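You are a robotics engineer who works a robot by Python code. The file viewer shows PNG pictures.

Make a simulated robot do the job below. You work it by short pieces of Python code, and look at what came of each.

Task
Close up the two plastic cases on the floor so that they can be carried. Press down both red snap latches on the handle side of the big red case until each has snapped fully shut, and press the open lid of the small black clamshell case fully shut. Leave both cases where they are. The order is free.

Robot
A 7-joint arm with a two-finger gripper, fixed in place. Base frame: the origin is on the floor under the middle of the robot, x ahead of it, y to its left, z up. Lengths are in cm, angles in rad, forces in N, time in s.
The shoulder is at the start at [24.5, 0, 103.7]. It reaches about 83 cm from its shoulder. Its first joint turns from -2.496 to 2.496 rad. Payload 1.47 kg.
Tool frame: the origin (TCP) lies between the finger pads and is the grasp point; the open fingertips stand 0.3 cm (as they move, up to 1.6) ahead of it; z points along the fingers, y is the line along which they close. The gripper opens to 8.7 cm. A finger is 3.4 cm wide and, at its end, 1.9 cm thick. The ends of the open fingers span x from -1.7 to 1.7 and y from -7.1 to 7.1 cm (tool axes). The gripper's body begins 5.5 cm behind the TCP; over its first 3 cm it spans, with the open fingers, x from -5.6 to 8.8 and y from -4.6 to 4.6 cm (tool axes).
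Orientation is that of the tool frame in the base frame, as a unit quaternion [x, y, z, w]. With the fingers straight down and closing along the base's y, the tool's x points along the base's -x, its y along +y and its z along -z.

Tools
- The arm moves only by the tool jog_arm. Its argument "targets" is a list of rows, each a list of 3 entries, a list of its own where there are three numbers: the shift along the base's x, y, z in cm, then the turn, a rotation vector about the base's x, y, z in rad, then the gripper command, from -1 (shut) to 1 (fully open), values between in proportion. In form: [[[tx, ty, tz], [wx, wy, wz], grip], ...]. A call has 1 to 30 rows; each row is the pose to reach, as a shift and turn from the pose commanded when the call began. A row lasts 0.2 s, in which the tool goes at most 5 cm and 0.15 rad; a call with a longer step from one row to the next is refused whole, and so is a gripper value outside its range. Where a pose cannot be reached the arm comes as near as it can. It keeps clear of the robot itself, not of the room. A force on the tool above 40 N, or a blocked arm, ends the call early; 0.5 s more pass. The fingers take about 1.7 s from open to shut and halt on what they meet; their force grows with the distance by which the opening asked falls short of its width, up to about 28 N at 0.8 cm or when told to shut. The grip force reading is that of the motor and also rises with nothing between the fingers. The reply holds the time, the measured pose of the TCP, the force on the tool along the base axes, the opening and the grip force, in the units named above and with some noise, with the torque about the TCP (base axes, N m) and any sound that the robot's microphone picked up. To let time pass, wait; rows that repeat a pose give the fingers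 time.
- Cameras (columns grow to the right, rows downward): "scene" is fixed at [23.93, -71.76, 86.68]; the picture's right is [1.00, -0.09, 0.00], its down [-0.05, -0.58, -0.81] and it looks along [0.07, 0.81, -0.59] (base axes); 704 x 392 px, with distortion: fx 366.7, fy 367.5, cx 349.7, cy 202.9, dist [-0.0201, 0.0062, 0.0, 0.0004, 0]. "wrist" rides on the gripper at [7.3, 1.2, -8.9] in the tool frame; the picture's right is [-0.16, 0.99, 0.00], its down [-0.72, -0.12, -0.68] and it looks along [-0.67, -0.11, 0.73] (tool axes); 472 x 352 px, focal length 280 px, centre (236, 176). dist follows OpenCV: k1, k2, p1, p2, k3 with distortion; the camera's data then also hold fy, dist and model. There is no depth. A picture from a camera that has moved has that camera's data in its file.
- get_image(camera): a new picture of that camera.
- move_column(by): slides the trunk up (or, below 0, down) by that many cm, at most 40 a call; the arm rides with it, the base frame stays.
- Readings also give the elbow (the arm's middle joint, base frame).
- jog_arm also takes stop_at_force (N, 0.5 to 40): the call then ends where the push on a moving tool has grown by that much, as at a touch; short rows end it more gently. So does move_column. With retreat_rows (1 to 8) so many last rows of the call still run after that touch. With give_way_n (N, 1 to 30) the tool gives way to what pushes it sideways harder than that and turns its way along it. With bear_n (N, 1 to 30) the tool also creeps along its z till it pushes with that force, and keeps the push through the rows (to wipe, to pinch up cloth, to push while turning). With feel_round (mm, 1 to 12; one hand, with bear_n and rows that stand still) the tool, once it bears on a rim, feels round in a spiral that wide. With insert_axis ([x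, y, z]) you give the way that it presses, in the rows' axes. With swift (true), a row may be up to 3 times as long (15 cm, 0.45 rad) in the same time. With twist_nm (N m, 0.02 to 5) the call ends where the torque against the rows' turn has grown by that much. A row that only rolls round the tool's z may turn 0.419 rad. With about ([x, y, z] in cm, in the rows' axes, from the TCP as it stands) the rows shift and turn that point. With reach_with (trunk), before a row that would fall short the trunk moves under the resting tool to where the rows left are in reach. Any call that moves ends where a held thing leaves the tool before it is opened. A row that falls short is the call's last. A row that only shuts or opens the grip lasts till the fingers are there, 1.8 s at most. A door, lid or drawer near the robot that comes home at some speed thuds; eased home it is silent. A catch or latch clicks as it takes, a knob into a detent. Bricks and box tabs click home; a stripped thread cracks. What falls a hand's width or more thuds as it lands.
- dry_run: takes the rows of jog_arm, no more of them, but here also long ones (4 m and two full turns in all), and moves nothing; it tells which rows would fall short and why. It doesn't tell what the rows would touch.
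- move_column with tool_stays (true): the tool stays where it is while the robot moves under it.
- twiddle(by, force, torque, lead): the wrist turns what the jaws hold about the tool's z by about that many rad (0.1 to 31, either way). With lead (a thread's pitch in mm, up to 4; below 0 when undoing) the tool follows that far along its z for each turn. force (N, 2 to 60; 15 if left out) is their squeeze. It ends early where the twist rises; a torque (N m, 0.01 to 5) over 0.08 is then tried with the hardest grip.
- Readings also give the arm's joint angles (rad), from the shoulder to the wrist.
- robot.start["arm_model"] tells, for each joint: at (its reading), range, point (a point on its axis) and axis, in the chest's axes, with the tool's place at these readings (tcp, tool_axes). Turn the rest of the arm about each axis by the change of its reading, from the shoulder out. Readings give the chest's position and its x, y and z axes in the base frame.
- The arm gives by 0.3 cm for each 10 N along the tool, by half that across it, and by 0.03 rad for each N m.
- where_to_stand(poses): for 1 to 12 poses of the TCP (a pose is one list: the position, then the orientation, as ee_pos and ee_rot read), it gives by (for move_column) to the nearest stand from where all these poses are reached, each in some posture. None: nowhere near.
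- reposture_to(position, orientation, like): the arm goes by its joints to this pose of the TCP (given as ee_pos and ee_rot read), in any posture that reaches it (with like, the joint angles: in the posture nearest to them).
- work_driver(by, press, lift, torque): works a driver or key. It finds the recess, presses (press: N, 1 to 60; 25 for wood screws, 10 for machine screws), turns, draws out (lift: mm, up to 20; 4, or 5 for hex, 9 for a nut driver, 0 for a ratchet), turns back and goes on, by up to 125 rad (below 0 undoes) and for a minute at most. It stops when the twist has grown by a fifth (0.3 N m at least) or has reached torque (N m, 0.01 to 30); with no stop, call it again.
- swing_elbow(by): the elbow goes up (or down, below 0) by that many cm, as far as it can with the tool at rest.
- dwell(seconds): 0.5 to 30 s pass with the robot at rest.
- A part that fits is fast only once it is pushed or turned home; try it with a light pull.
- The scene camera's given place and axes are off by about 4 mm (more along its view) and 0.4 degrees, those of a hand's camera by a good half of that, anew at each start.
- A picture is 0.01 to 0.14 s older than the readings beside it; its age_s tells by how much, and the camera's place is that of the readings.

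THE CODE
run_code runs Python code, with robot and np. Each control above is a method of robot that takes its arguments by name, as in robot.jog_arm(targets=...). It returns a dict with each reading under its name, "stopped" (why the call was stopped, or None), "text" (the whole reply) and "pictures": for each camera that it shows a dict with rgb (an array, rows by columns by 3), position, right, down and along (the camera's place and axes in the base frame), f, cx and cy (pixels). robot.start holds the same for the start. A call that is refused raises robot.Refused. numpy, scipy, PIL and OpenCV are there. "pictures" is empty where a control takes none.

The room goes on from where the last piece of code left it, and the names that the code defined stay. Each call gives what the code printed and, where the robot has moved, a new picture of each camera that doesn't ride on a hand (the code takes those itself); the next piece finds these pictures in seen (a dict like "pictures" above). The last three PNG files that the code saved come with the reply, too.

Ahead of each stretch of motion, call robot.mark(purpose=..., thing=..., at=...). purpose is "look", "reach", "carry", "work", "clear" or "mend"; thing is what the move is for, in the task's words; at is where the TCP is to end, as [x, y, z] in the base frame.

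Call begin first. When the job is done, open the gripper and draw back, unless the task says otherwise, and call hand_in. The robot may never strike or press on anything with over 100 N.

Request:
begin()

```text
The code runs in /workdir/runs/start0.
t: 0.0
ee_pos: [31.11, 34.19, 59.51]
ee_rot: [0.001, 1.0, 0.0, 0.0]
wrist_force: [0.1, 0.2, 0.0]
ft_torque: [-0.02, -0.01, 0.01]
finger_gap: 8.68
grip_force: 0.0
joint angles: [-1.028, 0.143, -0.586, 0.435, -1.253, -0.686, 0.852]
elbow: [20.92, 22.15, 77.89]
trunk travel left (down, up): [-32.7, 91.3]
chest position: [0.08, -0.06, 95.25]
chest axes: [[1.0, 0.0002, 0.0], [-0.0002, 1.0, 0.0], [0.0, 0.0, 1.0]]
at 0 s; pictures: scene
```

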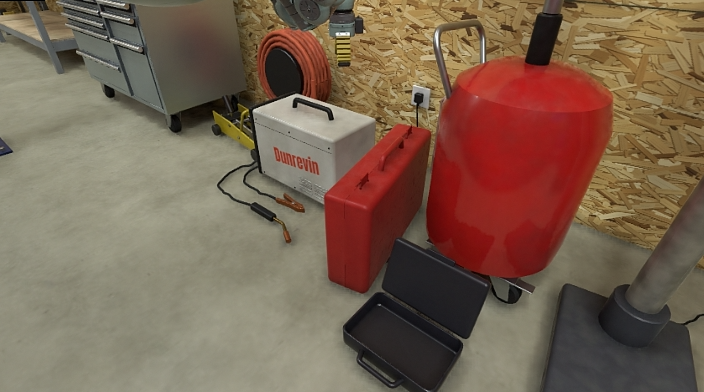

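```python
import numpy as np, cv2
from PIL import Image
print(robot.start.keys())
print(robot.start['arm_model'])
r=robot.get_image(camera='scene'); S=r['pictures']['scene']
print({k:v for k,v in S.items() if k!='rgb'})
w=robot.get_image(camera='wrist'); W=w['pictures']['wrist']
print({k:v for k,v in W.items() if k!='rgb'})
def crop(P,box,s,name):
    im=Image.fromarray(np.asarray(P['rgb']).astype(np.uint8)).crop(box)
    im=im.resize((im.width*s,im.height*s),Image.BICUBIC); im.save(name)
crop(S,(310,110,450,300),6,'a.png')
crop(S,(330,225,510,392),6,'b.png')
crop(W,(0,0,472,352),2,'c.png')
```

```text
dict_keys(['stopped', 'text', 't', 'ee_pos', 'ee_rot', 'wrist_force', 'ft_torque', 'finger_gap', 'grip_force', 'joint angles', 'elbow', 'trunk travel left (down, up)', 'chest position', 'chest axes', 'pictures', 'arm_model'])
{'at': [-1.0273, 0.14347, -0.58713, 0.43476, -1.25227, -0.68679, 0.85155], 'range': [[-2.46091, 2.46091], [-0.41888, 0.64577], [-0.62832, 0.62832], [-0.29671, 0.64577], [-2.86234, 2.86234], [-0.68068, 0.68068], [-3.00197, 3.00197]], 'point': [[24.5, 0.0, 8.5], [25.53, 1.71, -9.15], [25.17, 6.13, -16.98], [20.57, 22.12, -17.4], [23.3, 25.24, -15.2], [31.1, 34.15, -17.48], [31.1, 34.15, -23.48]], 'axis': [[0.0, 0.0, -1.0], [2.5678, -1.5512, 0.0], [-0.9398, -1.5557, -0.8347], [2.1185, 0.5191, -3.353], [0.5813, 0.6641, 0.4701], [2.2574, -1.9759, -0.0003], [0.0, 0.0002, -1.0]], 'slides': [False, False, False, False, False, False, False], 'tcp': [31.1, 34.15, -35.72], 'tool_axes': [[-1.0, -0.0002, 0.0], [-0.0002, 1.0, 0.0002], [0.0, 0.0002, -1.0]]}
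{'position': array([ 23.93, -71.76,  86.68]), 'right': array([ 0.9958, -0.091 ,  0.    ]), 'down': array([-0.0534, -0.5844, -0.8097]), 'along': array([ 0.0737,  0.8063, -0.5869]), 'f': 366.7, 'cx': 349.7, 'cy': 202.9, 'fy': 367.5, 'dist': array([-0.0201,  0.0062,  0.    ,  0.0004,  0.    ]), 'model': 'radial', 'age_s': 0.114}
{'position': array([23.66, 35.34, 68.43]), 'right': array([0.1574, 0.9875, 0.0014]), 'down': array([ 0.7242, -0.1163,  0.6798]), 'along': array([ 0.6714, -0.106 , -0.7334]), 'f': 279.7, 'cx': 236.0, 'cy': 176.0, 'age_s': 0.046}
at 0 s; pictures: a.png, b.png, c.png
```

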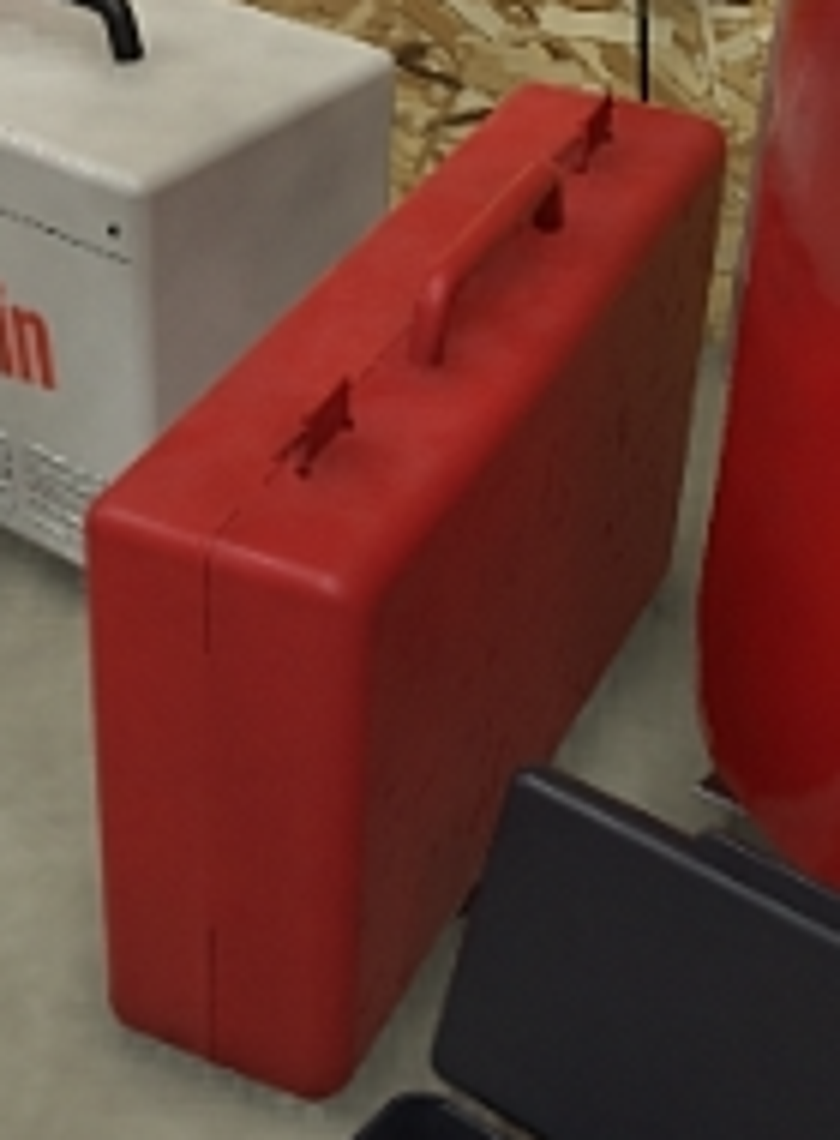

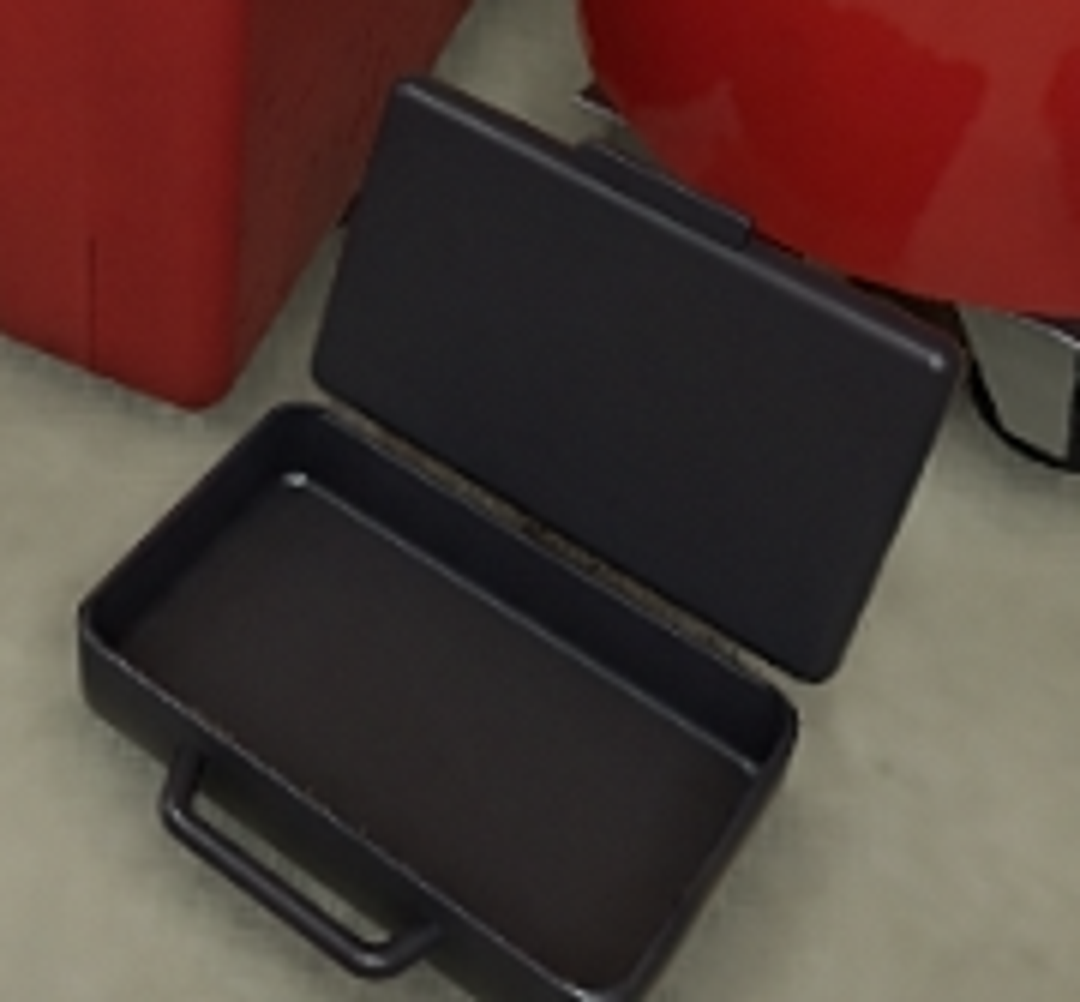

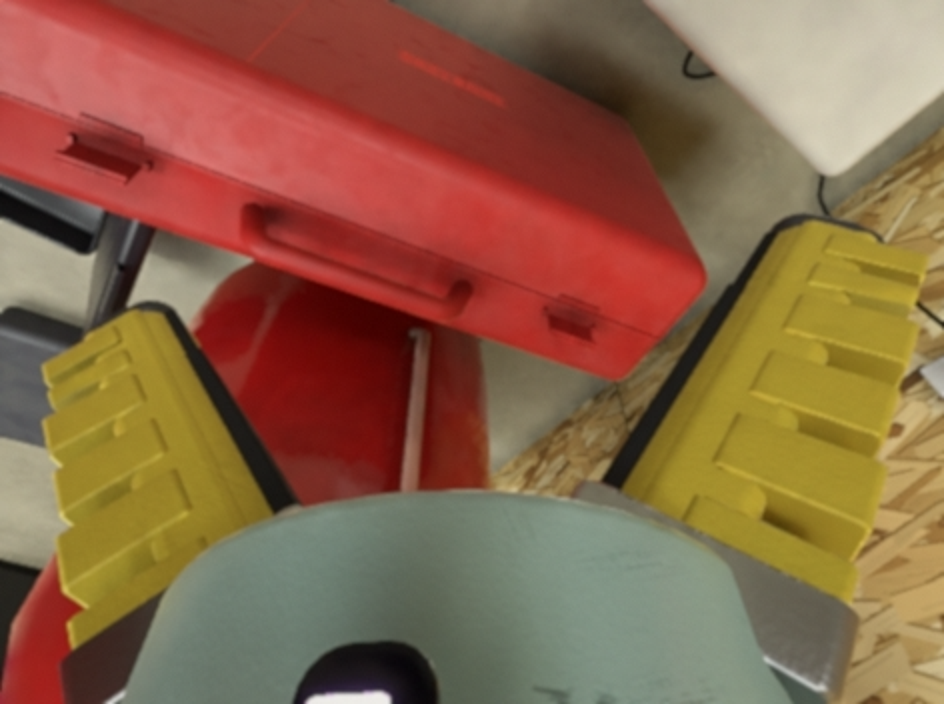

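```python
def ray(P,u,v):
    fx=P['f']; fy=P.get('fy',fx)
    if 'dist' in P and P['dist'] is not None:
        K=np.array([[fx,0,P['cx']],[0,fy,P['cy']],[0,0,1]])
        x,y=cv2.undistortPoints(np.array([[[u,v]]],float),K,np.array(P['dist'],float))[0,0]
    else: x,y=(u-P['cx'])/fx,(v-P['cy'])/fy
    d=np.array(P['along'])+x*np.array(P['right'])+y*np.array(P['down'])
    return np.array(P['position'],float),d/np.linalg.norm(d)
def onz(P,u,v,z):
    o,d=ray(P,u,v); return o+d*(z-o[2])/d[2]
def tri(*obs):
    A=np.zeros((3,3));b=np.zeros(3);R=[]
    for P,u,v in obs:
        o,d=ray(P,u,v);M=np.eye(3)-np.outer(d,d);A+=M;b+=M@o;R.append((o,M))
    p=np.linalg.solve(A,b)
    return p,[round(float(np.linalg.norm(M@(p-o))),2) for o,M in R]
def proj(P,p):
    q=np.array(p,float)-P['position'];z=q@P['along'];x=q@P['right']/z;y=q@P['down']/z
    if 'dist' in P and P['dist'] is not None:
        k1,k2,p1,p2,k3=P['dist'];r2=x*x+y*y;c=1+k1*r2+k2*r2*r2+k3*r2**3
        x,y=x*c+2*p1*x*y+p2*(r2+2*x*x),y*c+p1*(r2+2*y*y)+2*p2*x*y
    return np.array([P['cx']+P['f']*x,P['cy']+P.get('fy',P['f'])*y])
def avg(cam,n=8):
    L=[robot.get_image(camera=cam)['pictures'][cam] for i in range(n)]
    P=dict(L[-1]);P['rgb']=np.mean([np.asarray(l['rgb'],float) for l in L],0)
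    for k in ['position','right','down','along']: P[k]=np.mean([l[k] for l in L],0)
    return P
from PIL import ImageDraw
def zoom(P,box,s,name,gain=1,gamma=1,step=10,pts=()):
    a=np.clip((np.asarray(P['rgb'],float)*gain/255),0,1)**gamma*255
    im=Image.fromarray(a.astype(np.uint8)).crop(box)
    im=im.resize((im.width*s,im.height*s),Image.BICUBIC);d=ImageDraw.Draw(im)
    for u in range((box[0]+step-1)//step*step,box[2],step):
        x=(u-box[0]+.5)*s;d.line([(x,0),(x,8)],fill='cyan');d.text((x+2,8),str(u),fill='cyan')
        for v in range((box[1]+step-1)//step*step,box[3],step):
            y=(v-box[1]+.5)*s;d.point([(x,y),(x+1,y),(x,y+1),(x+1,y+1)],fill='cyan')
    for v in range((box[1]+step-1)//step*step,box[3],step):
        y=(v-box[1]+.5)*s;d.line([(0,y),(8,y)],fill='cyan');d.text((10,y-4),str(v),fill='cyan')
    for p in pts:
        u,v=proj(P,p);x=(u-box[0]+.5)*s;y=(v-box[1]+.5)*s;d.ellipse([x-3,y-3,x+3,y+3],outline='lime')
    im.save(name)
S0=avg('scene');W0=avg('wrist')
zoom(S0,(345,160,385,200),22,'a.png',gain=1.3,step=5)
zoom(W0,(15,45,95,105),13,'b.png',gain=1.2,step=5)
zoom(W0,(255,130,320,185),15,'c.png',gain=1.2,step=5)
```

```text
at 0 s; pictures: a.png, b.png, c.png
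```

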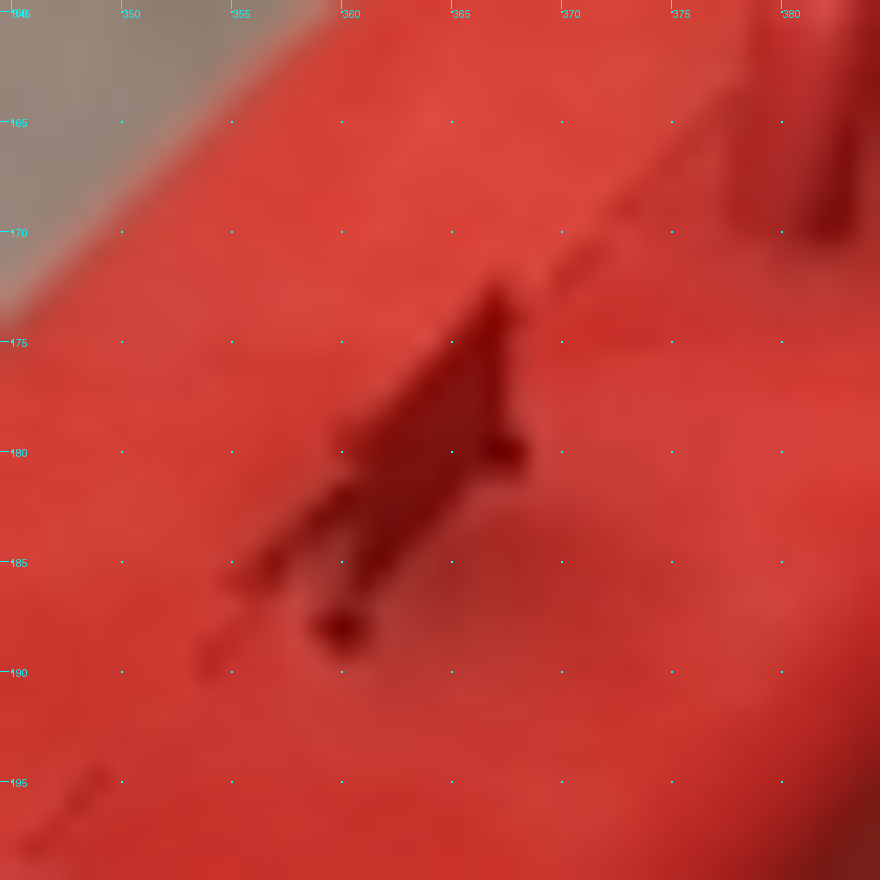

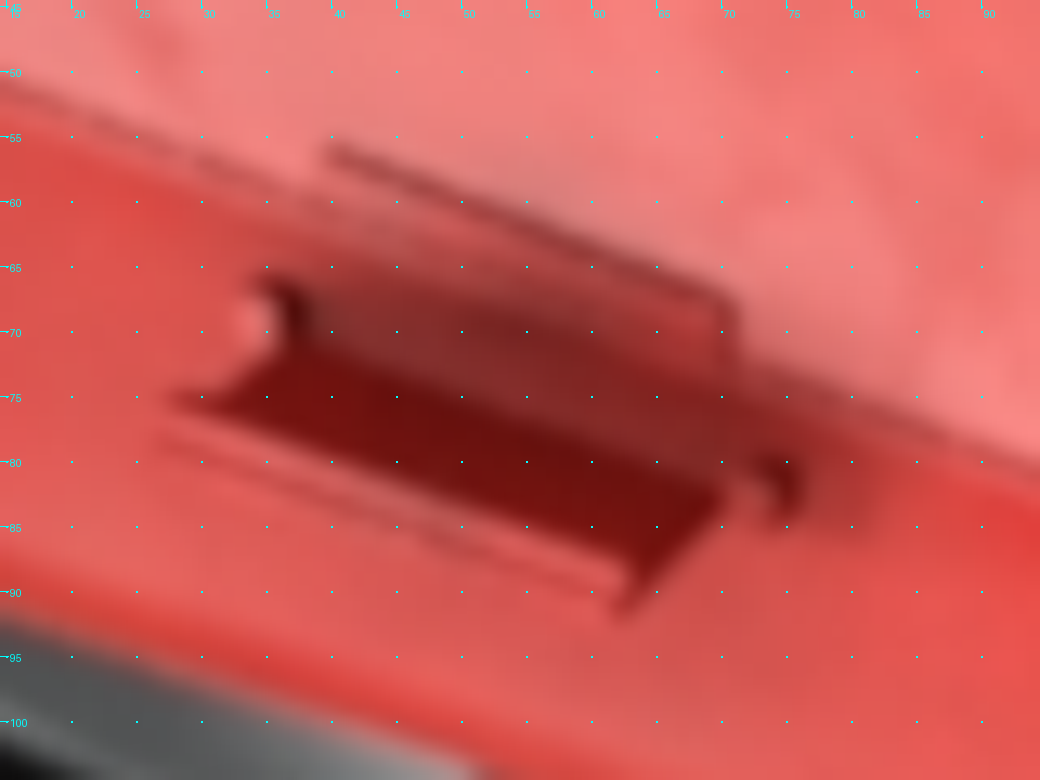

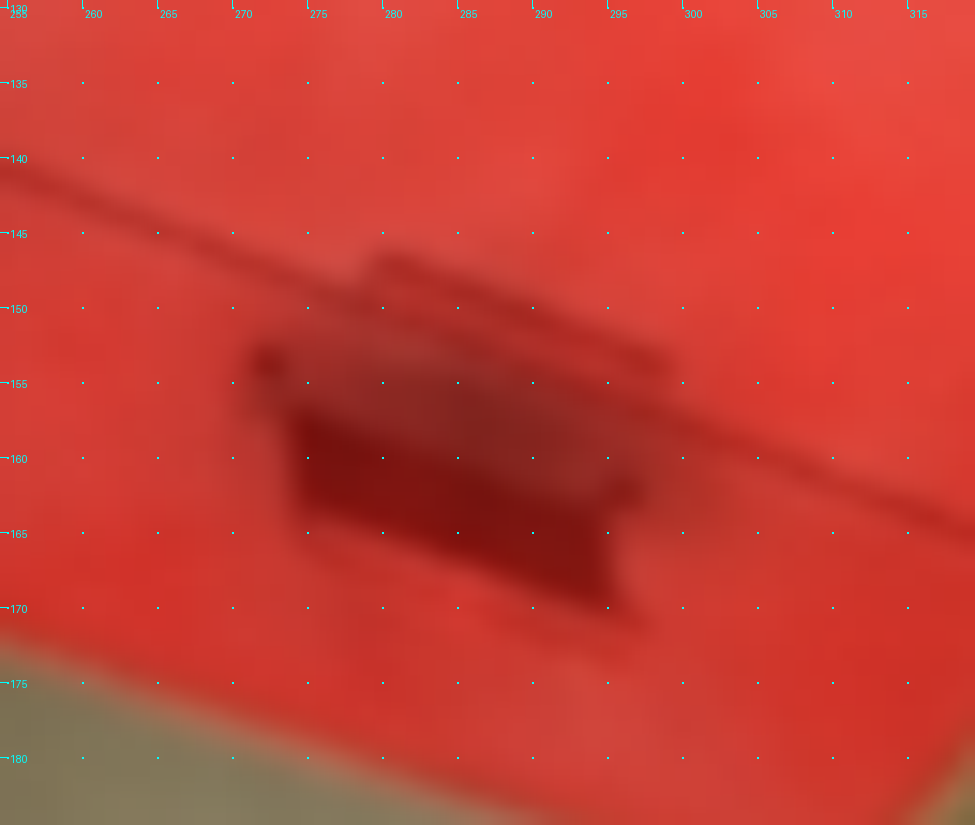

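```python
zoom(S0,(392,115,437,155),22,'a.png',gain=1.3,step=5)
print('hinge near',tri((S0,360,187.7),(W0,35.5,69)))
print('hinge far',tri((S0,367.5,179.7),(W0,73.5,82.5)))
print('tip near',tri((S0,360.3,179.3),(W0,27,78)))
print('tip far',tri((S0,367.2,172.3),(W0,62,91.5)))
zoom(S0,(335,228,500,392),6,'b.png',gain=1.5,gamma=.7,step=10)
zoom(S0,(315,115,440,300),6,'c.png',gain=1.2,step=10)
```

```text
hinge near (array([33.79028532,  8.10052674, 33.25349761]), [0.17, 0.17])
hinge far (array([36.24319772, 11.83847836, 33.21485828]), [0.2, 0.2])
tip near (array([33.88596548,  8.3125088 , 35.72592573]), [0.13, 0.13])
tip far (array([36.11609452, 11.51184332, 35.78287018]), [0.12, 0.12])
at 0 s; pictures: a.png, b.png, c.png
```

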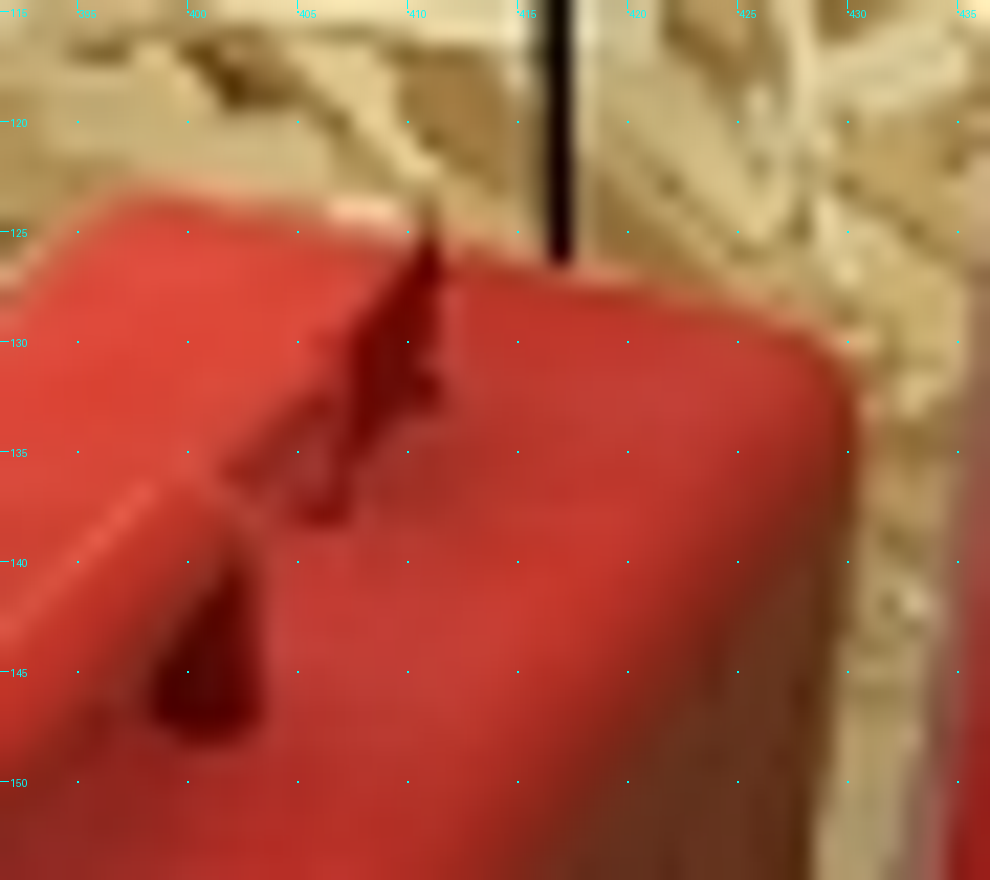

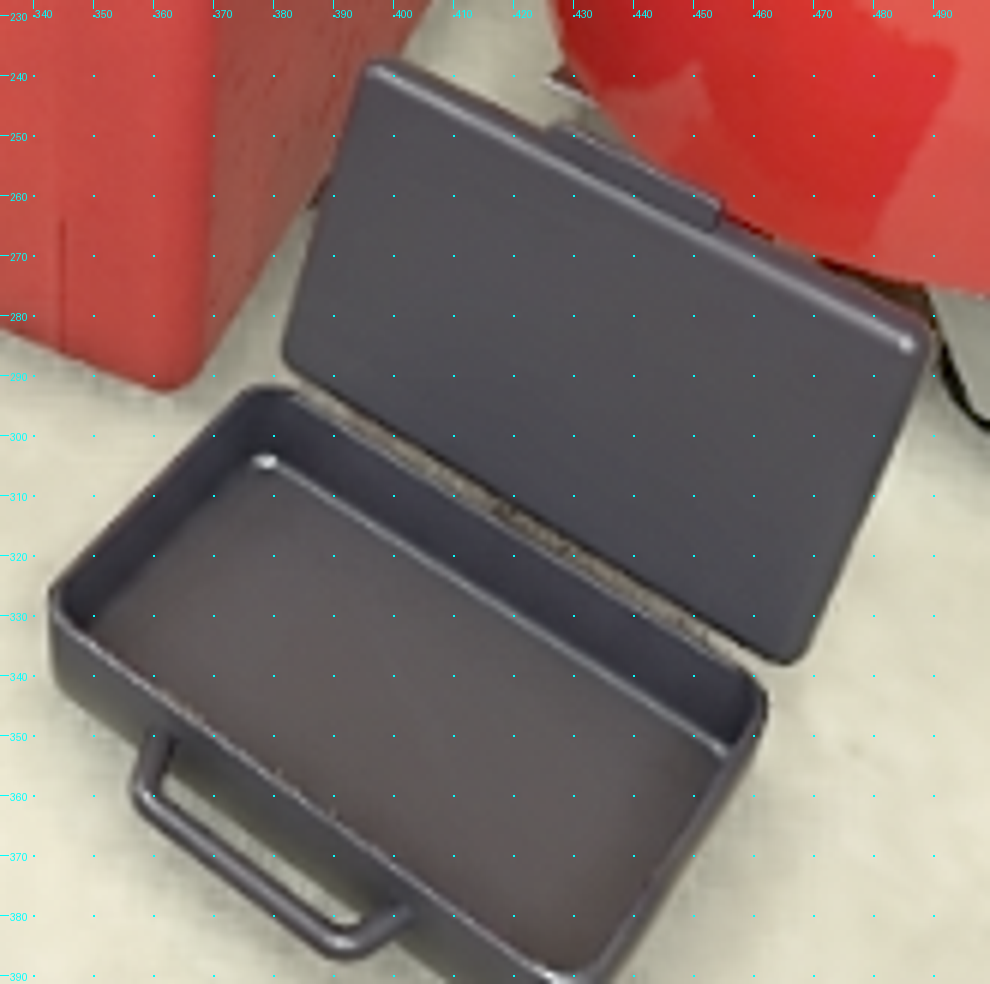

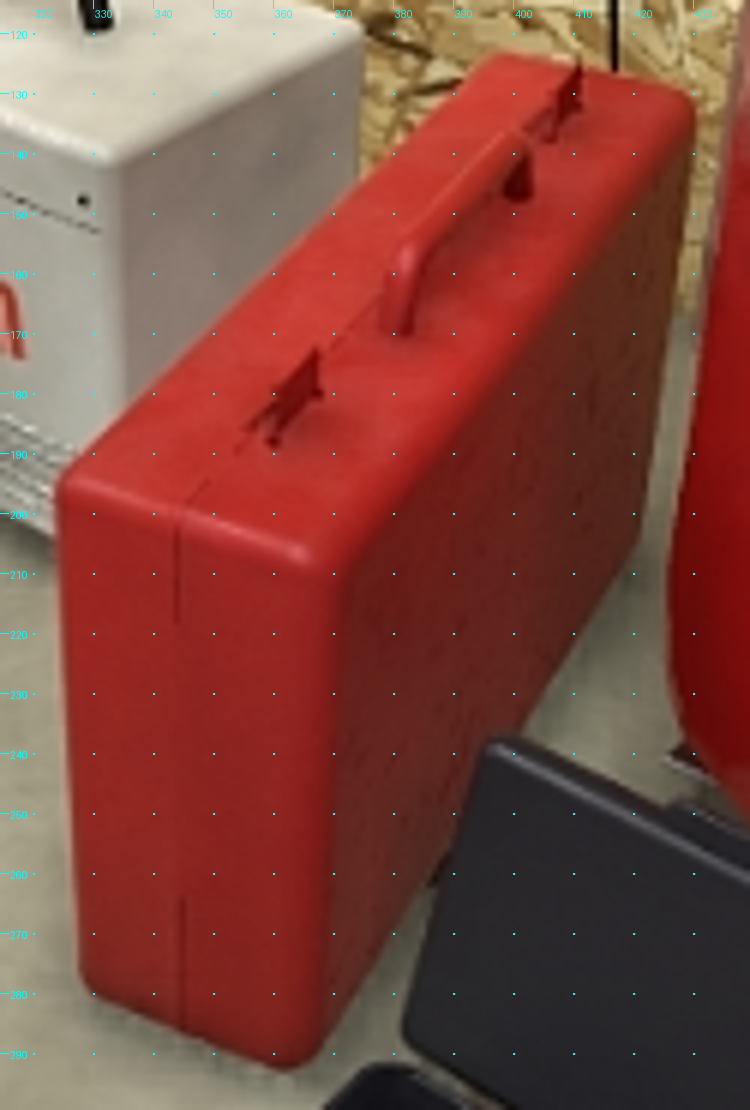

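```python
np.set_printoptions(precision=2,suppress=True)
print('L2 hinge near',tri((S0,406,137.3),(W0,272,154.5)))
print('L2 hinge far',tri((S0,410.3,132),(W0,296.5,163.3)))
print('L2 tip near',tri((S0,407,129),(W0,274.5,165.5)))
print('L2 tip far',tri((S0,411,124.3),(W0,296.5,173.2)))
for z in (32.9,):
  print('rib1',onz(W0,40,56.3,z),onz(W0,70.5,67.5,z))
  print('rib2',onz(W0,280,147,z),onz(W0,299,154,z))
  print('seam',onz(W0,15,51.3,z),onz(W0,94,81,z),onz(W0,255,141,z),onz(W0,319,165,z), onz(S0,344.5,199,z))
  print('handle feet',onz(S0,380.5,169.5,z),onz(S0,400.7,147,z))
  print('top corners',onz(S0,323,194,z),onz(S0,369,209,z),onz(S0,431,129,z),onz(S0,397,122.5,z))
print('red bottom',onz(S0,328,280,0),onz(S0,345,287,0),onz(S0,365,294,0),onz(S0,421,204,0))
print('black:')
for z in (0,3,4,5,6):
  print(z,'rim corners',onz(S0,341,328,z),onz(S0,378,289,z),onz(S0,464,343,z),onz(S0,432,395,z))
print('floor corner',onz(S0,343,343,0),'inner floor',onz(S0,378,304,0.4),onz(S0,456,353,0.4))
zoom(S0,(400,0,704,392),3,'a.png',step=20)
zoom(W0,(0,70,130,200),7,'b.png',gain=1.2,gamma=.7)
```

```text
L2 hinge near (array([52.42, 36.71, 33.11]), [0.12, 0.12])
L2 hinge far (array([54.79, 40.56, 33.15]), [0.06, 0.06])
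L2 tip near (array([52.46, 36.84, 35.93]), [0.21, 0.21])
L2 tip far (array([54.54, 40.15, 36.02]), [0.21, 0.21])
rib1 [32.36  9.41 32.9 ] [34.25 12.37 32.9 ]
rib2 [51.12 38.05 32.9 ] [53.02 41.01 32.9 ]
seam [31.34  6.77 32.9 ] [36.38 14.43 32.9 ] [49.34 34.28 32.9 ] [55.91 44.3  32.9 ] [29.52  3.92 32.9 ]
handle feet [40.93 17.48 32.9 ] [49.5  30.62 32.9 ]
top corners [24.16  6.65 32.9 ] [35.15 -0.83 32.9 ] [62.7  42.93 32.9 ] [52.03 49.38 32.9 ]
red bottom [24.33  7.14  0.  ] [29.39  3.83 -0.  ] [35.15  0.57  0.  ] [63.24 43.97  0.  ]
black:
0 rim corners [ 27.12 -10.6    0.  ] [39.34  2.13  0.  ] [ 59.19 -18.21   0.  ] [ 47.07 -30.8    0.  ]
3 rim corners [ 27.01 -12.71   3.  ] [38.81 -0.43  3.  ] [ 57.97 -20.07   3.  ] [ 46.27 -32.21   3.  ]
4 rim corners [ 26.97 -13.42   4.  ] [38.63 -1.28  4.  ] [ 57.57 -20.68   4.  ] [ 46.   -32.69   4.  ]
5 rim corners [ 26.93 -14.12   5.  ] [38.45 -2.13  5.  ] [ 57.16 -21.3    5.  ] [ 45.73 -33.16   5.  ]
6 rim corners [ 26.9  -14.83   6.  ] [38.27 -2.98  6.  ] [ 56.75 -21.92   6.  ] [ 45.46 -33.63   6.  ]
floor corner [ 27.31 -15.24   0.  ] inner floor [38.41 -3.77  0.4 ] [ 56.   -21.06   0.4 ]
at 0 s; pictures: a.png, b.png
```

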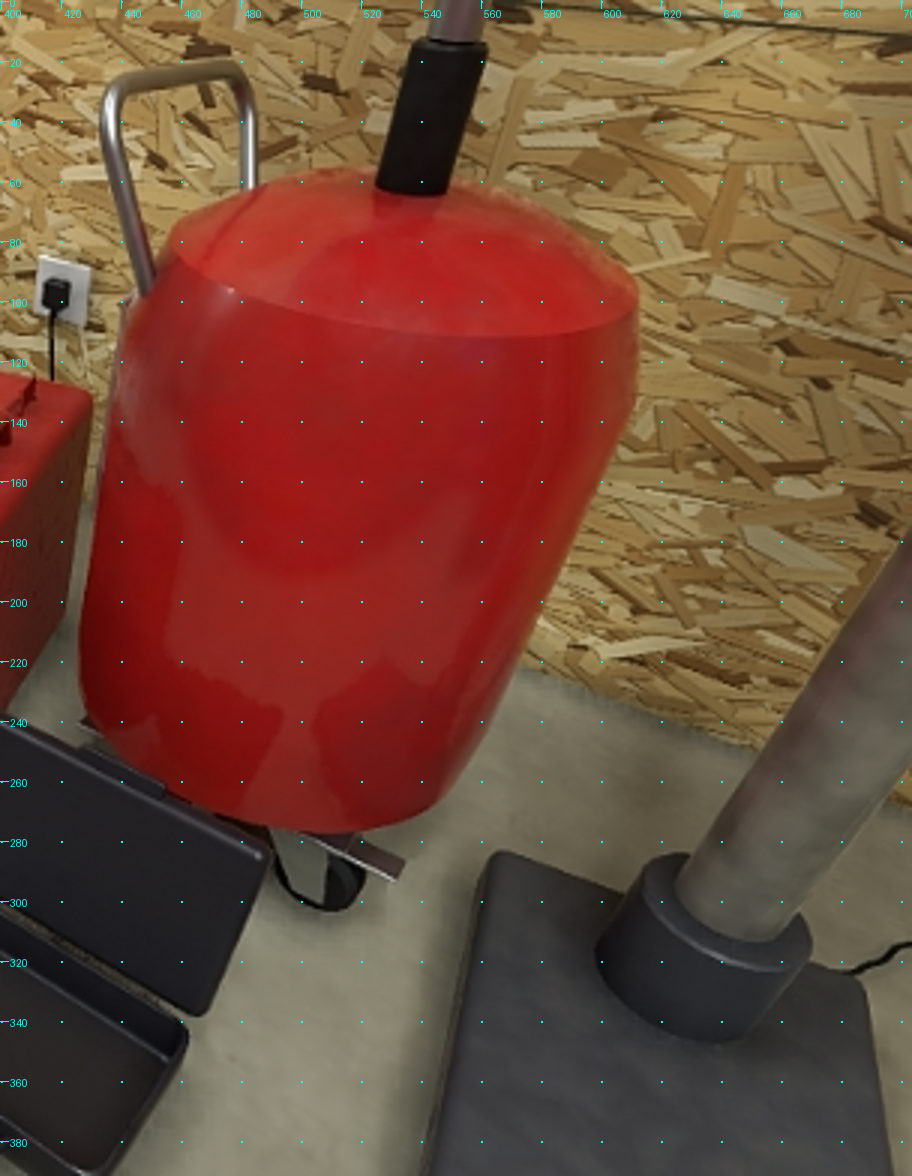

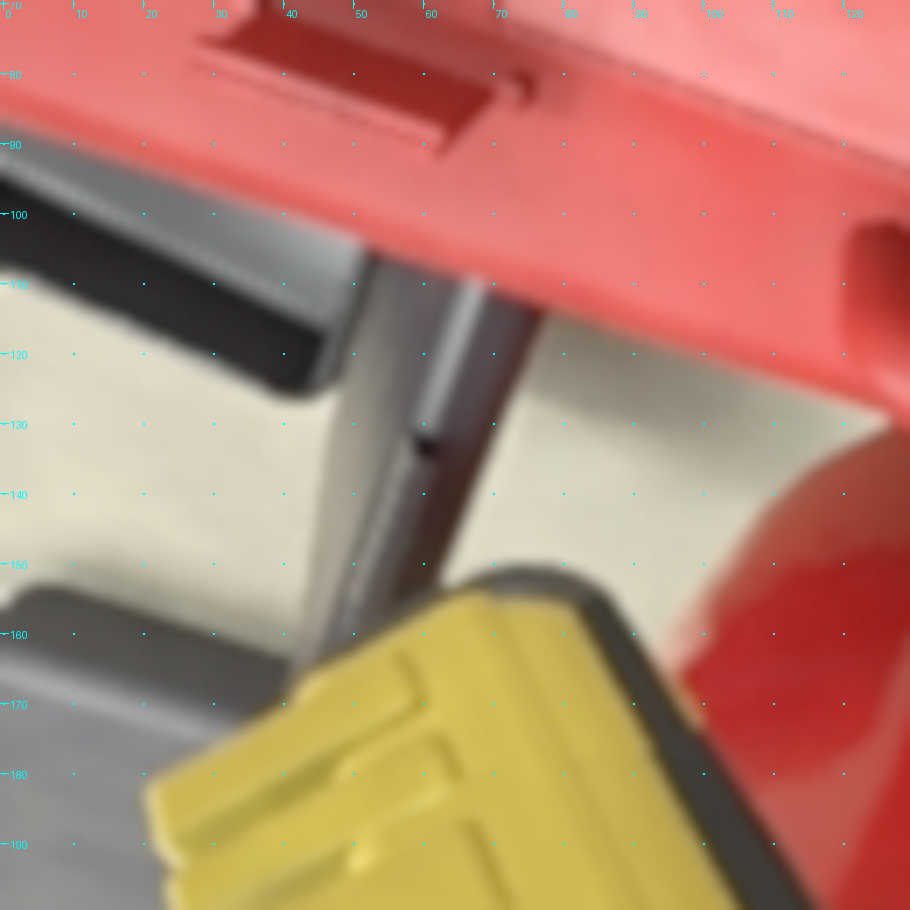

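```python
print('rim corner',tri((S0,462,343),(W0,45,126)))
print('tab end',tri((S0,426,248.5),(W0,60,133)))
print('wheel',onz(S0,508,301,0),'stand',onz(S0,562,283,6),onz(S0,541,391,6))
# lid corners: constrain to the side planes of the case
A=onz(S0,378,289,5.3);B=onz(S0,464,343,5.3)
h=(B-A)/np.linalg.norm(B-A); b=np.array([-h[1],h[0],0]); print('h',h,'b',b,np.linalg.norm(B-A))
def onplane(P,u,v,p,n):
    o,d=ray(P,u,v);return o+d*((p-o)@n)/(d@n)
for nm,uv,p in [('topL',(395,237),A),('botL',(380,288),A),('topR',(490,284),B),('botR',(467,341),B)]:
    q=onplane(S0,*uv,p,h);print(nm,q,(q-A)@b)
from scipy.optimize import least_squares
obs=[(S0,427,210),(S0,431,180),(S0,435,150),(S0,605,145),(S0,585,187),(S0,560,245),(W0,243,200),(W0,244,230),(W0,108,145)]
def res(x):
    r=[]
    for P,u,v in obs[:8]:
        o,d=ray(P,u,v);d2=d[:2]/np.linalg.norm(d[:2]);q=x[:2]-o[:2]
        r.append(abs(q[0]*d2[1]-q[1]*d2[0])-x[2])
    return r
s=least_squares(res,[80,15,19]);print('tank',s.x,s.fun)
c=np.array([*s.x[:2],0]);n=c-S0['position'];n[2]=0
print('tank top',onplane(S0,537,62,c,n),onplane(S0,612,100,c,n),onplane(S0,612,130,c,n))
print('tank handle',tri((S0,436,130),(W0,208,200)),tri((S0,444,100),(W0,205,243)))
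```

```text
rim corner (array([ 56.36, -21.24,   4.79]), [0.36, 0.36])
tab end (array([49.63, -4.29, 21.66]), [0.24, 0.24])
wheel [76.87 -5.98  0.  ] stand [91.69 -5.79  6.  ] [ 69.69 -35.1    6.  ]
h [ 0.7  -0.72  0.  ] b [0.72 0.7  0.  ] 26.68837478972718
topL [43.07  2.18 20.6 ] 6.533714946702332
botL [39.11 -1.69  4.86] 0.9921246299428986
topR [ 62.18 -16.47  20.69] 7.184200311281212
botR [ 58.83 -19.73   3.24] 2.511314829746404
tank [73.88  9.84 19.16] [-0.17  0.01  0.16  0.08 -0.15  0.07 -0.02  0.02]
tank top [74.08  9.72 63.99] [88.63  0.81 57.99] [90.68 -0.45 51.35]
tank handle (array([57.3 , 25.8 , 39.21]), [1.77, 1.77]) (array([58.19, 25.83, 47.56]), [2.44, 2.44])
at 0 s; pictures: none, as the robot has not moved
```

```python
from scipy.spatial.transform import Rotation as Rot
L1=np.array([35.02,9.97,33.2]);L2=np.array([53.6,38.63,33.15])
u=(L2-L1);u[2]=0;u/=np.linalg.norm(u);n=np.array([-u[1],u[0],0]);Z=np.array([0,0,1.])
print(u,n)
def frame(z,x):
    z=np.array(z,float);z/=np.linalg.norm(z);x=np.array(x,float);x-=z*(x@z);x/=np.linalg.norm(x)
    return Rot.from_matrix(np.c_[x,np.cross(z,x),z])
for nm,L in (('L1',L1),('L2',L2)):
  for t in (0,10,20,30):
    th=np.radians(t);R=frame(-Z*np.cos(th)+u*np.sin(th),n)
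    ps=[list(L+Z*2+n*2)+list(R.as_quat()),list(L+Z*3-n*3.5)+list(R.as_quat()),list(L+Z*8-n*3.5)+list(R.as_quat())]
    print(nm,t,robot.where_to_stand(poses=ps)['text'])
M=(A+B)/2
for t in (0,15,30):
    th=np.radians(t);R=frame(-Z*np.cos(th)+b*np.sin(th),-b)
    for p in (M+b*11+Z*14,M-b*13+Z*3.5):
        print(t,p,robot.where_to_stand(poses=[list(p)+list(R.as_quat())])['text'])
for uv in [(449,95),(436,40),(441,28),(478,22),(483,35),(483,62),(443,100),(436,140)]:
    o,d=ray(S0,*uv);print(uv,[o+d*(y-o[1])/d[1] for y in (22,26,30,34)])
for uv in [(208,167),(208,200),(205,243)]:
    o,d=ray(W0,*uv);print(uv,[o+d*(y-o[0])/d[0] for y in (56,60,64,68)])
zoom(S0,(250,0,500,140),4,'a.png',step=20)
zoom(W0,(160,140,280,260),8,'b.png',gain=1.2,gamma=.8)
```

```text
[0.54 0.84 0.  ] [-0.84  0.54  0.  ]
L1 0 by: 0.0
L1 10 by: None
L1 20 by: None
L1 30 by: None
L2 0 by: -30.0
L2 10 by: -30.0
L2 20 by: -30.0
L2 30 by: -20.0
0 [55.59 -4.25 19.3 ] by: -30.0
0 [ 38.41 -21.02   8.8 ] by: -30.0
15 [55.59 -4.25 19.3 ] by: -30.0
15 [ 38.41 -21.02   8.8 ] by: -30.0
30 [55.59 -4.25 19.3 ] by: -30.0
30 [ 38.41 -21.02   8.8 ] by: -30.0
(449, 95) [array([59.3 , 22.  , 52.42]), array([60.81, 26.  , 50.96]), array([62.32, 30.  , 49.49]), array([63.83, 34.  , 48.03])]
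(436, 40) [array([53.79, 22.  , 66.37]), array([55.06, 26.  , 65.5 ]), array([56.34, 30.  , 64.64]), array([57.61, 34.  , 63.77])]
(441, 28) [array([54.65, 22.  , 69.08]), array([55.96, 26.  , 68.33]), array([57.27, 30.  , 67.58]), array([58.58, 34.  , 66.83])]
(478, 22) [array([63.65, 22.  , 70.3 ]), array([65.34, 26.  , 69.6 ]), array([67.04, 30.  , 68.91]), array([68.73, 34.  , 68.21])]
(483, 35) [array([65.54, 22.  , 67.35]), array([67.31, 26.  , 66.52]), array([69.09, 30.  , 65.7 ]), array([70.86, 34.  , 64.87])]
(483, 62) [array([66.94, 22.  , 60.86]), array([68.78, 26.  , 59.75]), array([70.61, 30.  , 58.65]), array([72.45, 34.  , 57.55])]
(443, 100) [array([57.85, 22.  , 51.08]), array([59.3 , 26.  , 49.56]), array([60.74, 30.  , 48.04]), array([62.19, 34.  , 46.53])]
(436, 140) [array([57.57, 22.  , 39.21]), array([59.  , 26.  , 37.18]), array([60.44, 30.  , 35.16]), array([61.87, 34.  , 33.13])]
(208, 167) [array([56.  , 25.05, 29.8 ]), array([60.  , 23.78, 25.02]), array([64.  , 22.51, 20.24]), array([68.  , 21.24, 15.46])]
(208, 200) [array([56.  , 25.66, 38.01]), array([60.  , 24.46, 34.25]), array([64.  , 23.27, 30.48]), array([68.  , 22.07, 26.72])]
(205, 243) [array([56.  , 25.83, 46.12]), array([60.  , 24.65, 43.36]), array([64.  , 23.48, 40.61]), array([68.  , 22.3 , 37.85])]
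at 0 s; pictures: scene, a.png, b.png
```

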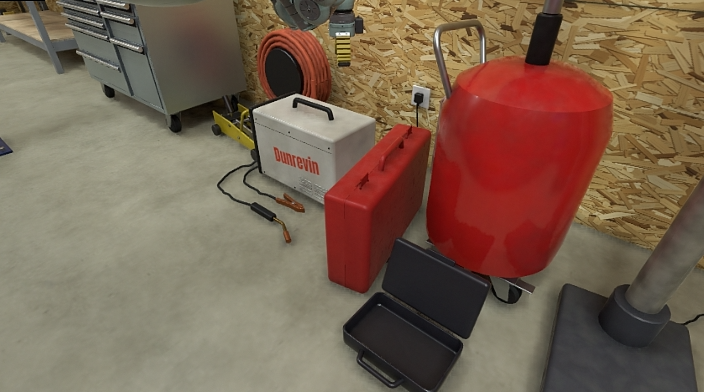

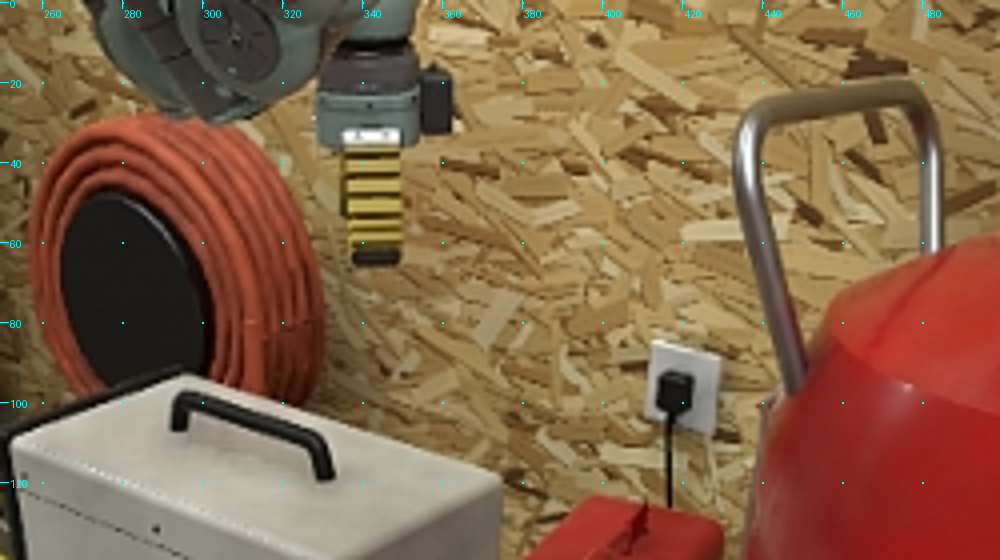

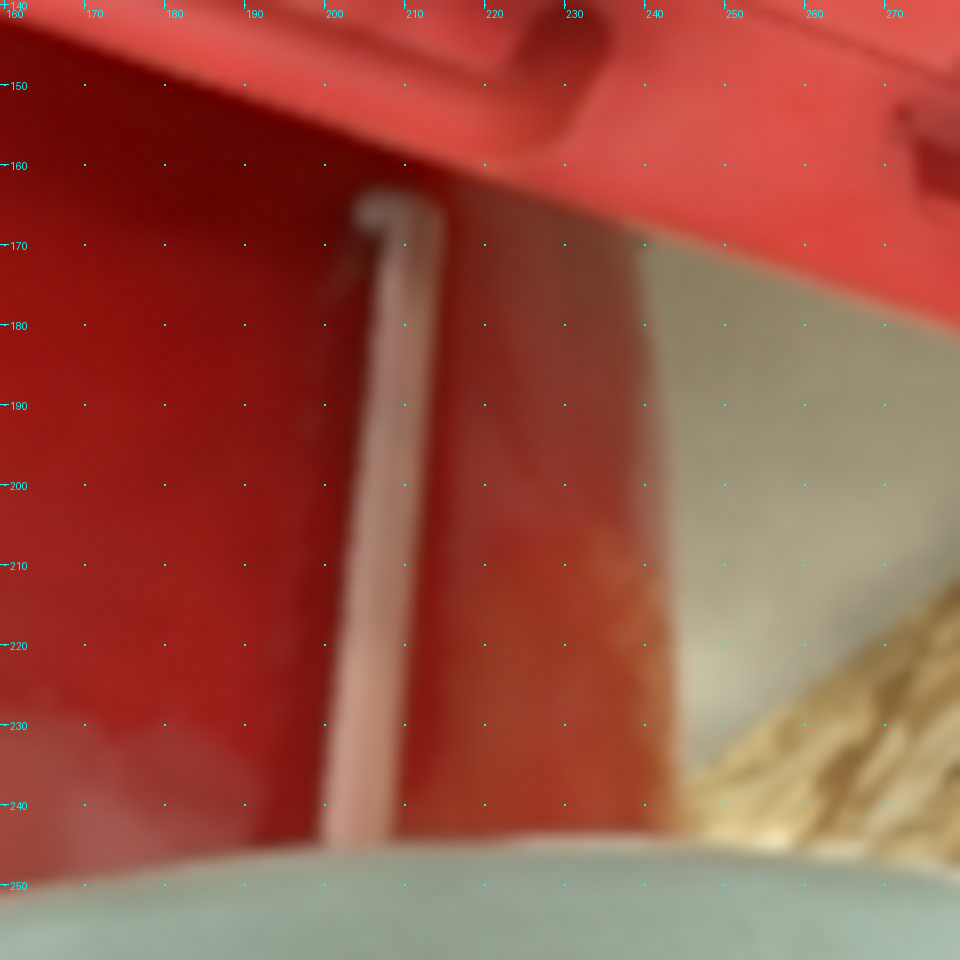

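```python
AM=robot.start['arm_model'];q0=np.array(AM['at']);PT=np.array(AM['point']);AX=np.array(AM['axis']);RG=np.array(AM['range'])
C0=np.array(robot.start['chest position'])
def fk(q,dz=0):
    R=np.eye(3);t=np.zeros(3);pts=[]
    for i in range(7):
        pts.append(R@PT[i]+t)
        Ri=Rot.from_rotvec(AX[i]*(q[i]-q0[i])).as_matrix()
        t=t+R@(PT[i]-Ri@PT[i]);R=R@Ri
    c=C0+Z*dz
    return R@np.array(AM['tcp'])+t+c,R@np.array(AM['tool_axes']).T,np.array(pts)+c
def ik(p,R,dz,qs):
    def f(q):
        a,Rr,_=fk(q,dz)
        return np.r_[a-p,20*Rot.from_matrix(Rr@R.as_matrix().T).as_rotvec(),0.05*(q-qs)*np.linalg.norm(AX,axis=1)]
    s=least_squares(f,np.clip(qs,RG[:,0]+1e-3,RG[:,1]-1e-3),bounds=(RG[:,0],RG[:,1]))
    return s.x,np.linalg.norm(s.fun[:6])
print('zero',fk(np.zeros(7)))
print('welder corner',tri((S0,375,120),(W0,416,87)))
zw=tri((S0,375,120),(W0,416,87))[0][2]
print([onz(S0,*uv,zw) for uv in [(333,143),(254,110),(296,94)]])
for nm,L in (('L1',L1),('L2',L2)):
  for tn,tu in ((0,0),(15,0),(15,15),(20,20)):
    R=frame(-Z+u*np.tan(np.radians(tu))-n*np.tan(np.radians(tn)),n)
    for dz in (0,-10,-20,-25,-30):
        q,e=ik(L+Z*3-n*2,R,dz,q0);_,_,P=fk(q,dz)
        print(nm,tn,tu,dz,round(e,2),q,'elb',P[3],'wr',P[5])
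```

```text
zero (array([29.1 ,  2.53, 31.94]), array([[-1., -0.,  0.],
       [-0.,  1., -0.],
       [-0., -0., -1.]]), array([[ 24.58,  -0.06, 103.75],
       [ 26.58,  -0.06,  86.1 ],
       [ 26.58,   2.54,  77.48],
       [ 36.68,   2.55,  64.26],
       [ 36.68,   2.54,  59.56],
       [ 29.1 ,   2.54,  50.18],
       [ 29.09,   2.54,  44.18]]))
welder corner (array([45.43, 58.07, 30.38]), [0.02, 0.02])
[array([28.51, 40.36, 30.38]), array([-1.65, 72.55, 30.38]), array([14.72, 89.66, 30.38])]
L1 0 0 0 0.0 [-0.17 -0.17 -0.29  0.5  -0.49 -0.48  0.51] elb [23.88  9.73 63.95] wr [36.7   8.89 54.44]
L1 0 0 -10 0.74 [-0.43 -0.12 -0.63  0.65 -1.13 -0.55  0.06] elb [24.75 16.69 60.69] wr [37.31  9.4  54.  ]
L1 0 0 -20 4.59 [-0.61  0.06 -0.63  0.65 -1.74 -0.66  0.08] elb [27.41 20.51 55.36] wr [41.24 12.77 53.31]
L1 0 0 -25 5.19 [-0.71  0.14 -0.63  0.65 -2.03 -0.68  0.05] elb [27.11 22.18 53.72] wr [40.9  14.09 53.59]
L1 0 0 -30 5.29 [-0.81  0.24 -0.63  0.65 -2.32 -0.68 -0.02] elb [26.02 23.38 52.98] wr [39.29 14.58 54.41]
L1 15 0 0 0.0 [-0.53 -0.17 -0.29  0.48 -0.73 -0.4   0.97] elb [20.64  9.03 63.99] wr [32.74 11.45 53.82]
L1 15 0 -10 0.45 [-0.75 -0.13 -0.63  0.65 -1.19 -0.46  0.4 ] elb [18.94 15.45 60.51] wr [32.89 11.92 53.53]
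L1 15 0 -20 4.48 [-0.99  0.04 -0.63  0.65 -1.81 -0.57  0.49] elb [19.36 19.55 54.62] wr [34.92 16.76 52.28]
L1 15 0 -25 5.17 [-1.01  0.13 -0.63  0.65 -2.09 -0.61  0.37] elb [20.34 21.74 53.26] wr [35.78 17.59 53.1 ]
L1 15 0 -30 4.82 [-1.01  0.23 -0.63  0.65 -2.36 -0.64  0.2 ] elb [21.3  23.18 52.87] wr [35.94 16.92 54.34]
L1 15 15 0 0.0 [-0.52 -0.23 -0.12  0.52 -0.27 -0.35  1.04] elb [18.54  3.15 63.06] wr [30.38  7.54 53.26]
L1 15 15 -10 3.16 [-0.94 -0.21 -0.34  0.65 -0.69 -0.47  0.98] elb [15.16  5.61 54.9 ] wr [29.92 10.06 50.66]
L1 15 15 -20 8.1 [-1.15  0.   -0.63  0.65 -1.7  -0.51  0.79] elb [15.77 17.35 53.53] wr [31.43 17.59 50.31]
L1 15 15 -25 9.03 [-1.11  0.12 -0.63  0.65 -2.02 -0.58  0.58] elb [18.03 21.03 52.96] wr [33.88 18.99 52.55]
L1 15 15 -30 8.66 [-1.04  0.25 -0.63  0.65 -2.33 -0.63  0.3 ] elb [20.55 23.19 53.88] wr [35.44 17.62 55.47]
L1 20 20 0 0.0 [-0.71 -0.23 -0.12  0.5  -0.43 -0.29  1.34] elb [17.87  1.92 63.12] wr [28.54  7.14 52.42]
L1 20 20 -10 2.32 [-1.34 -0.27 -0.01  0.65 -0.5  -0.52  1.91] elb [20.31 -5.79 53.61] wr [27.49  8.05 50.07]
L1 20 20 -20 7.92 [-1.47 -0.06 -0.63  0.65 -1.72 -0.43  1.24] elb [10.49 11.3  51.91] wr [25.26 15.67 47.62]
L1 20 20 -25 9.4 [-1.42  0.07 -0.63  0.65 -2.03 -0.51  1.02] elb [11.79 16.6  50.79] wr [27.51 19.23 49.56]
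L1 20 20 -30 9.54 [-1.28  0.22 -0.63  0.65 -2.33 -0.58  0.63] elb [15.13 21.33 52.38] wr [30.96 19.53 53.72]
L2 0 0 0 13.56 [-0.65  0.15 -0.12  0.23 -0.17 -0.36  1.35] elb [37.45 16.78 71.13] wr [45.94 25.83 61.05]
L2 0 0 -10 8.82 [-0.67  0.21 -0.12  0.23 -0.17 -0.44  1.39] elb [38.96 18.67 64.88] wr [48.46 29.02 57.26]
L2 0 0 -20 5.84 [-0.68  0.29 -0.13  0.23 -0.16 -0.53  1.41] elb [40.2  20.09 59.71] wr [50.46 31.54 55.3 ]
L2 0 0 -25 5.02 [-0.68  0.32 -0.13  0.23 -0.14 -0.58  1.42] elb [40.61 20.49 57.38] wr [51.06 32.3  54.75]
L2 0 0 -30 4.64 [-0.68  0.36 -0.13  0.23 -0.12 -0.62  1.43] elb [40.84 20.65 55.12] wr [51.35 32.67 54.33]
L2 15 0 0 13.76 [-0.76  0.15 -0.12  0.23 -0.38 -0.35  1.5 ] elb [35.54 18.07 71.12] wr [44.13 26.9  60.93]
L2 15 0 -10 8.95 [-0.78  0.21 -0.13  0.22 -0.41 -0.43  1.52] elb [36.56 20.25 64.83] wr [45.95 30.53 56.97]
L2 15 0 -20 5.86 [-0.79  0.28 -0.14  0.22 -0.42 -0.52  1.51] elb [37.43 21.93 59.63] wr [47.41 33.47 54.84]
L2 15 0 -25 4.99 [-0.8   0.32 -0.14  0.22 -0.42 -0.56  1.49] elb [37.72 22.43 57.3 ] wr [47.87 34.4  54.25]
L2 15 0 -30 4.55 [-0.79  0.36 -0.15  0.22 -0.41 -0.6   1.47] elb [37.87 22.66 55.05] wr [48.08 34.9  53.8 ]
L2 15 15 0 11.75 [-0.74  0.13 -0.11  0.23 -0.36 -0.29  1.53] elb [35.35 17.35 70.25] wr [43.74 25.8  59.58]
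L2 15 15 -10 6.33 [-0.78  0.2  -0.12  0.22 -0.41 -0.36  1.57] elb [36.33 19.75 63.83] wr [45.6  29.67 55.4 ]
L2 15 15 -20 2.77 [-0.79  0.27 -0.14  0.22 -0.42 -0.46  1.57] elb [37.32 21.72 58.82] wr [47.26 33.08 53.55]
L2 15 15 -25 1.75 [-0.8   0.31 -0.14  0.22 -0.41 -0.51  1.56] elb [37.69 22.32 56.66] wr [47.83 34.2  53.24]
L2 15 15 -30 1.21 [-0.79  0.35 -0.15  0.22 -0.4  -0.55  1.54] elb [37.93 22.6  54.59] wr [48.14 34.81 53.1 ]
L2 20 20 0 11.53 [-0.77  0.13 -0.11  0.23 -0.44 -0.27  1.62] elb [34.6  17.45 69.92] wr [43.07 25.65 59.12]
L2 20 20 -10 5.89 [-0.82  0.19 -0.12  0.22 -0.51 -0.34  1.68] elb [35.32 19.99 63.36] wr [44.59 29.69 54.67]
L2 20 20 -20 2.07 [-0.84  0.26 -0.14  0.22 -0.53 -0.43  1.67] elb [36.19 22.16 58.32] wr [46.04 33.42 52.68]
L2 20 20 -25 0.94 [-0.84  0.31 -0.15  0.22 -0.52 -0.48  1.64] elb [36.56 22.84 56.2 ] wr [46.59 34.7  52.4 ]
L2 20 20 -30 0.32 [-0.83  0.35 -0.15  0.22 -0.51 -0.53  1.61] elb [36.82 23.18 54.19] wr [46.93 35.43 52.34]
at 0 s; pictures: none, as the robot has not moved
```

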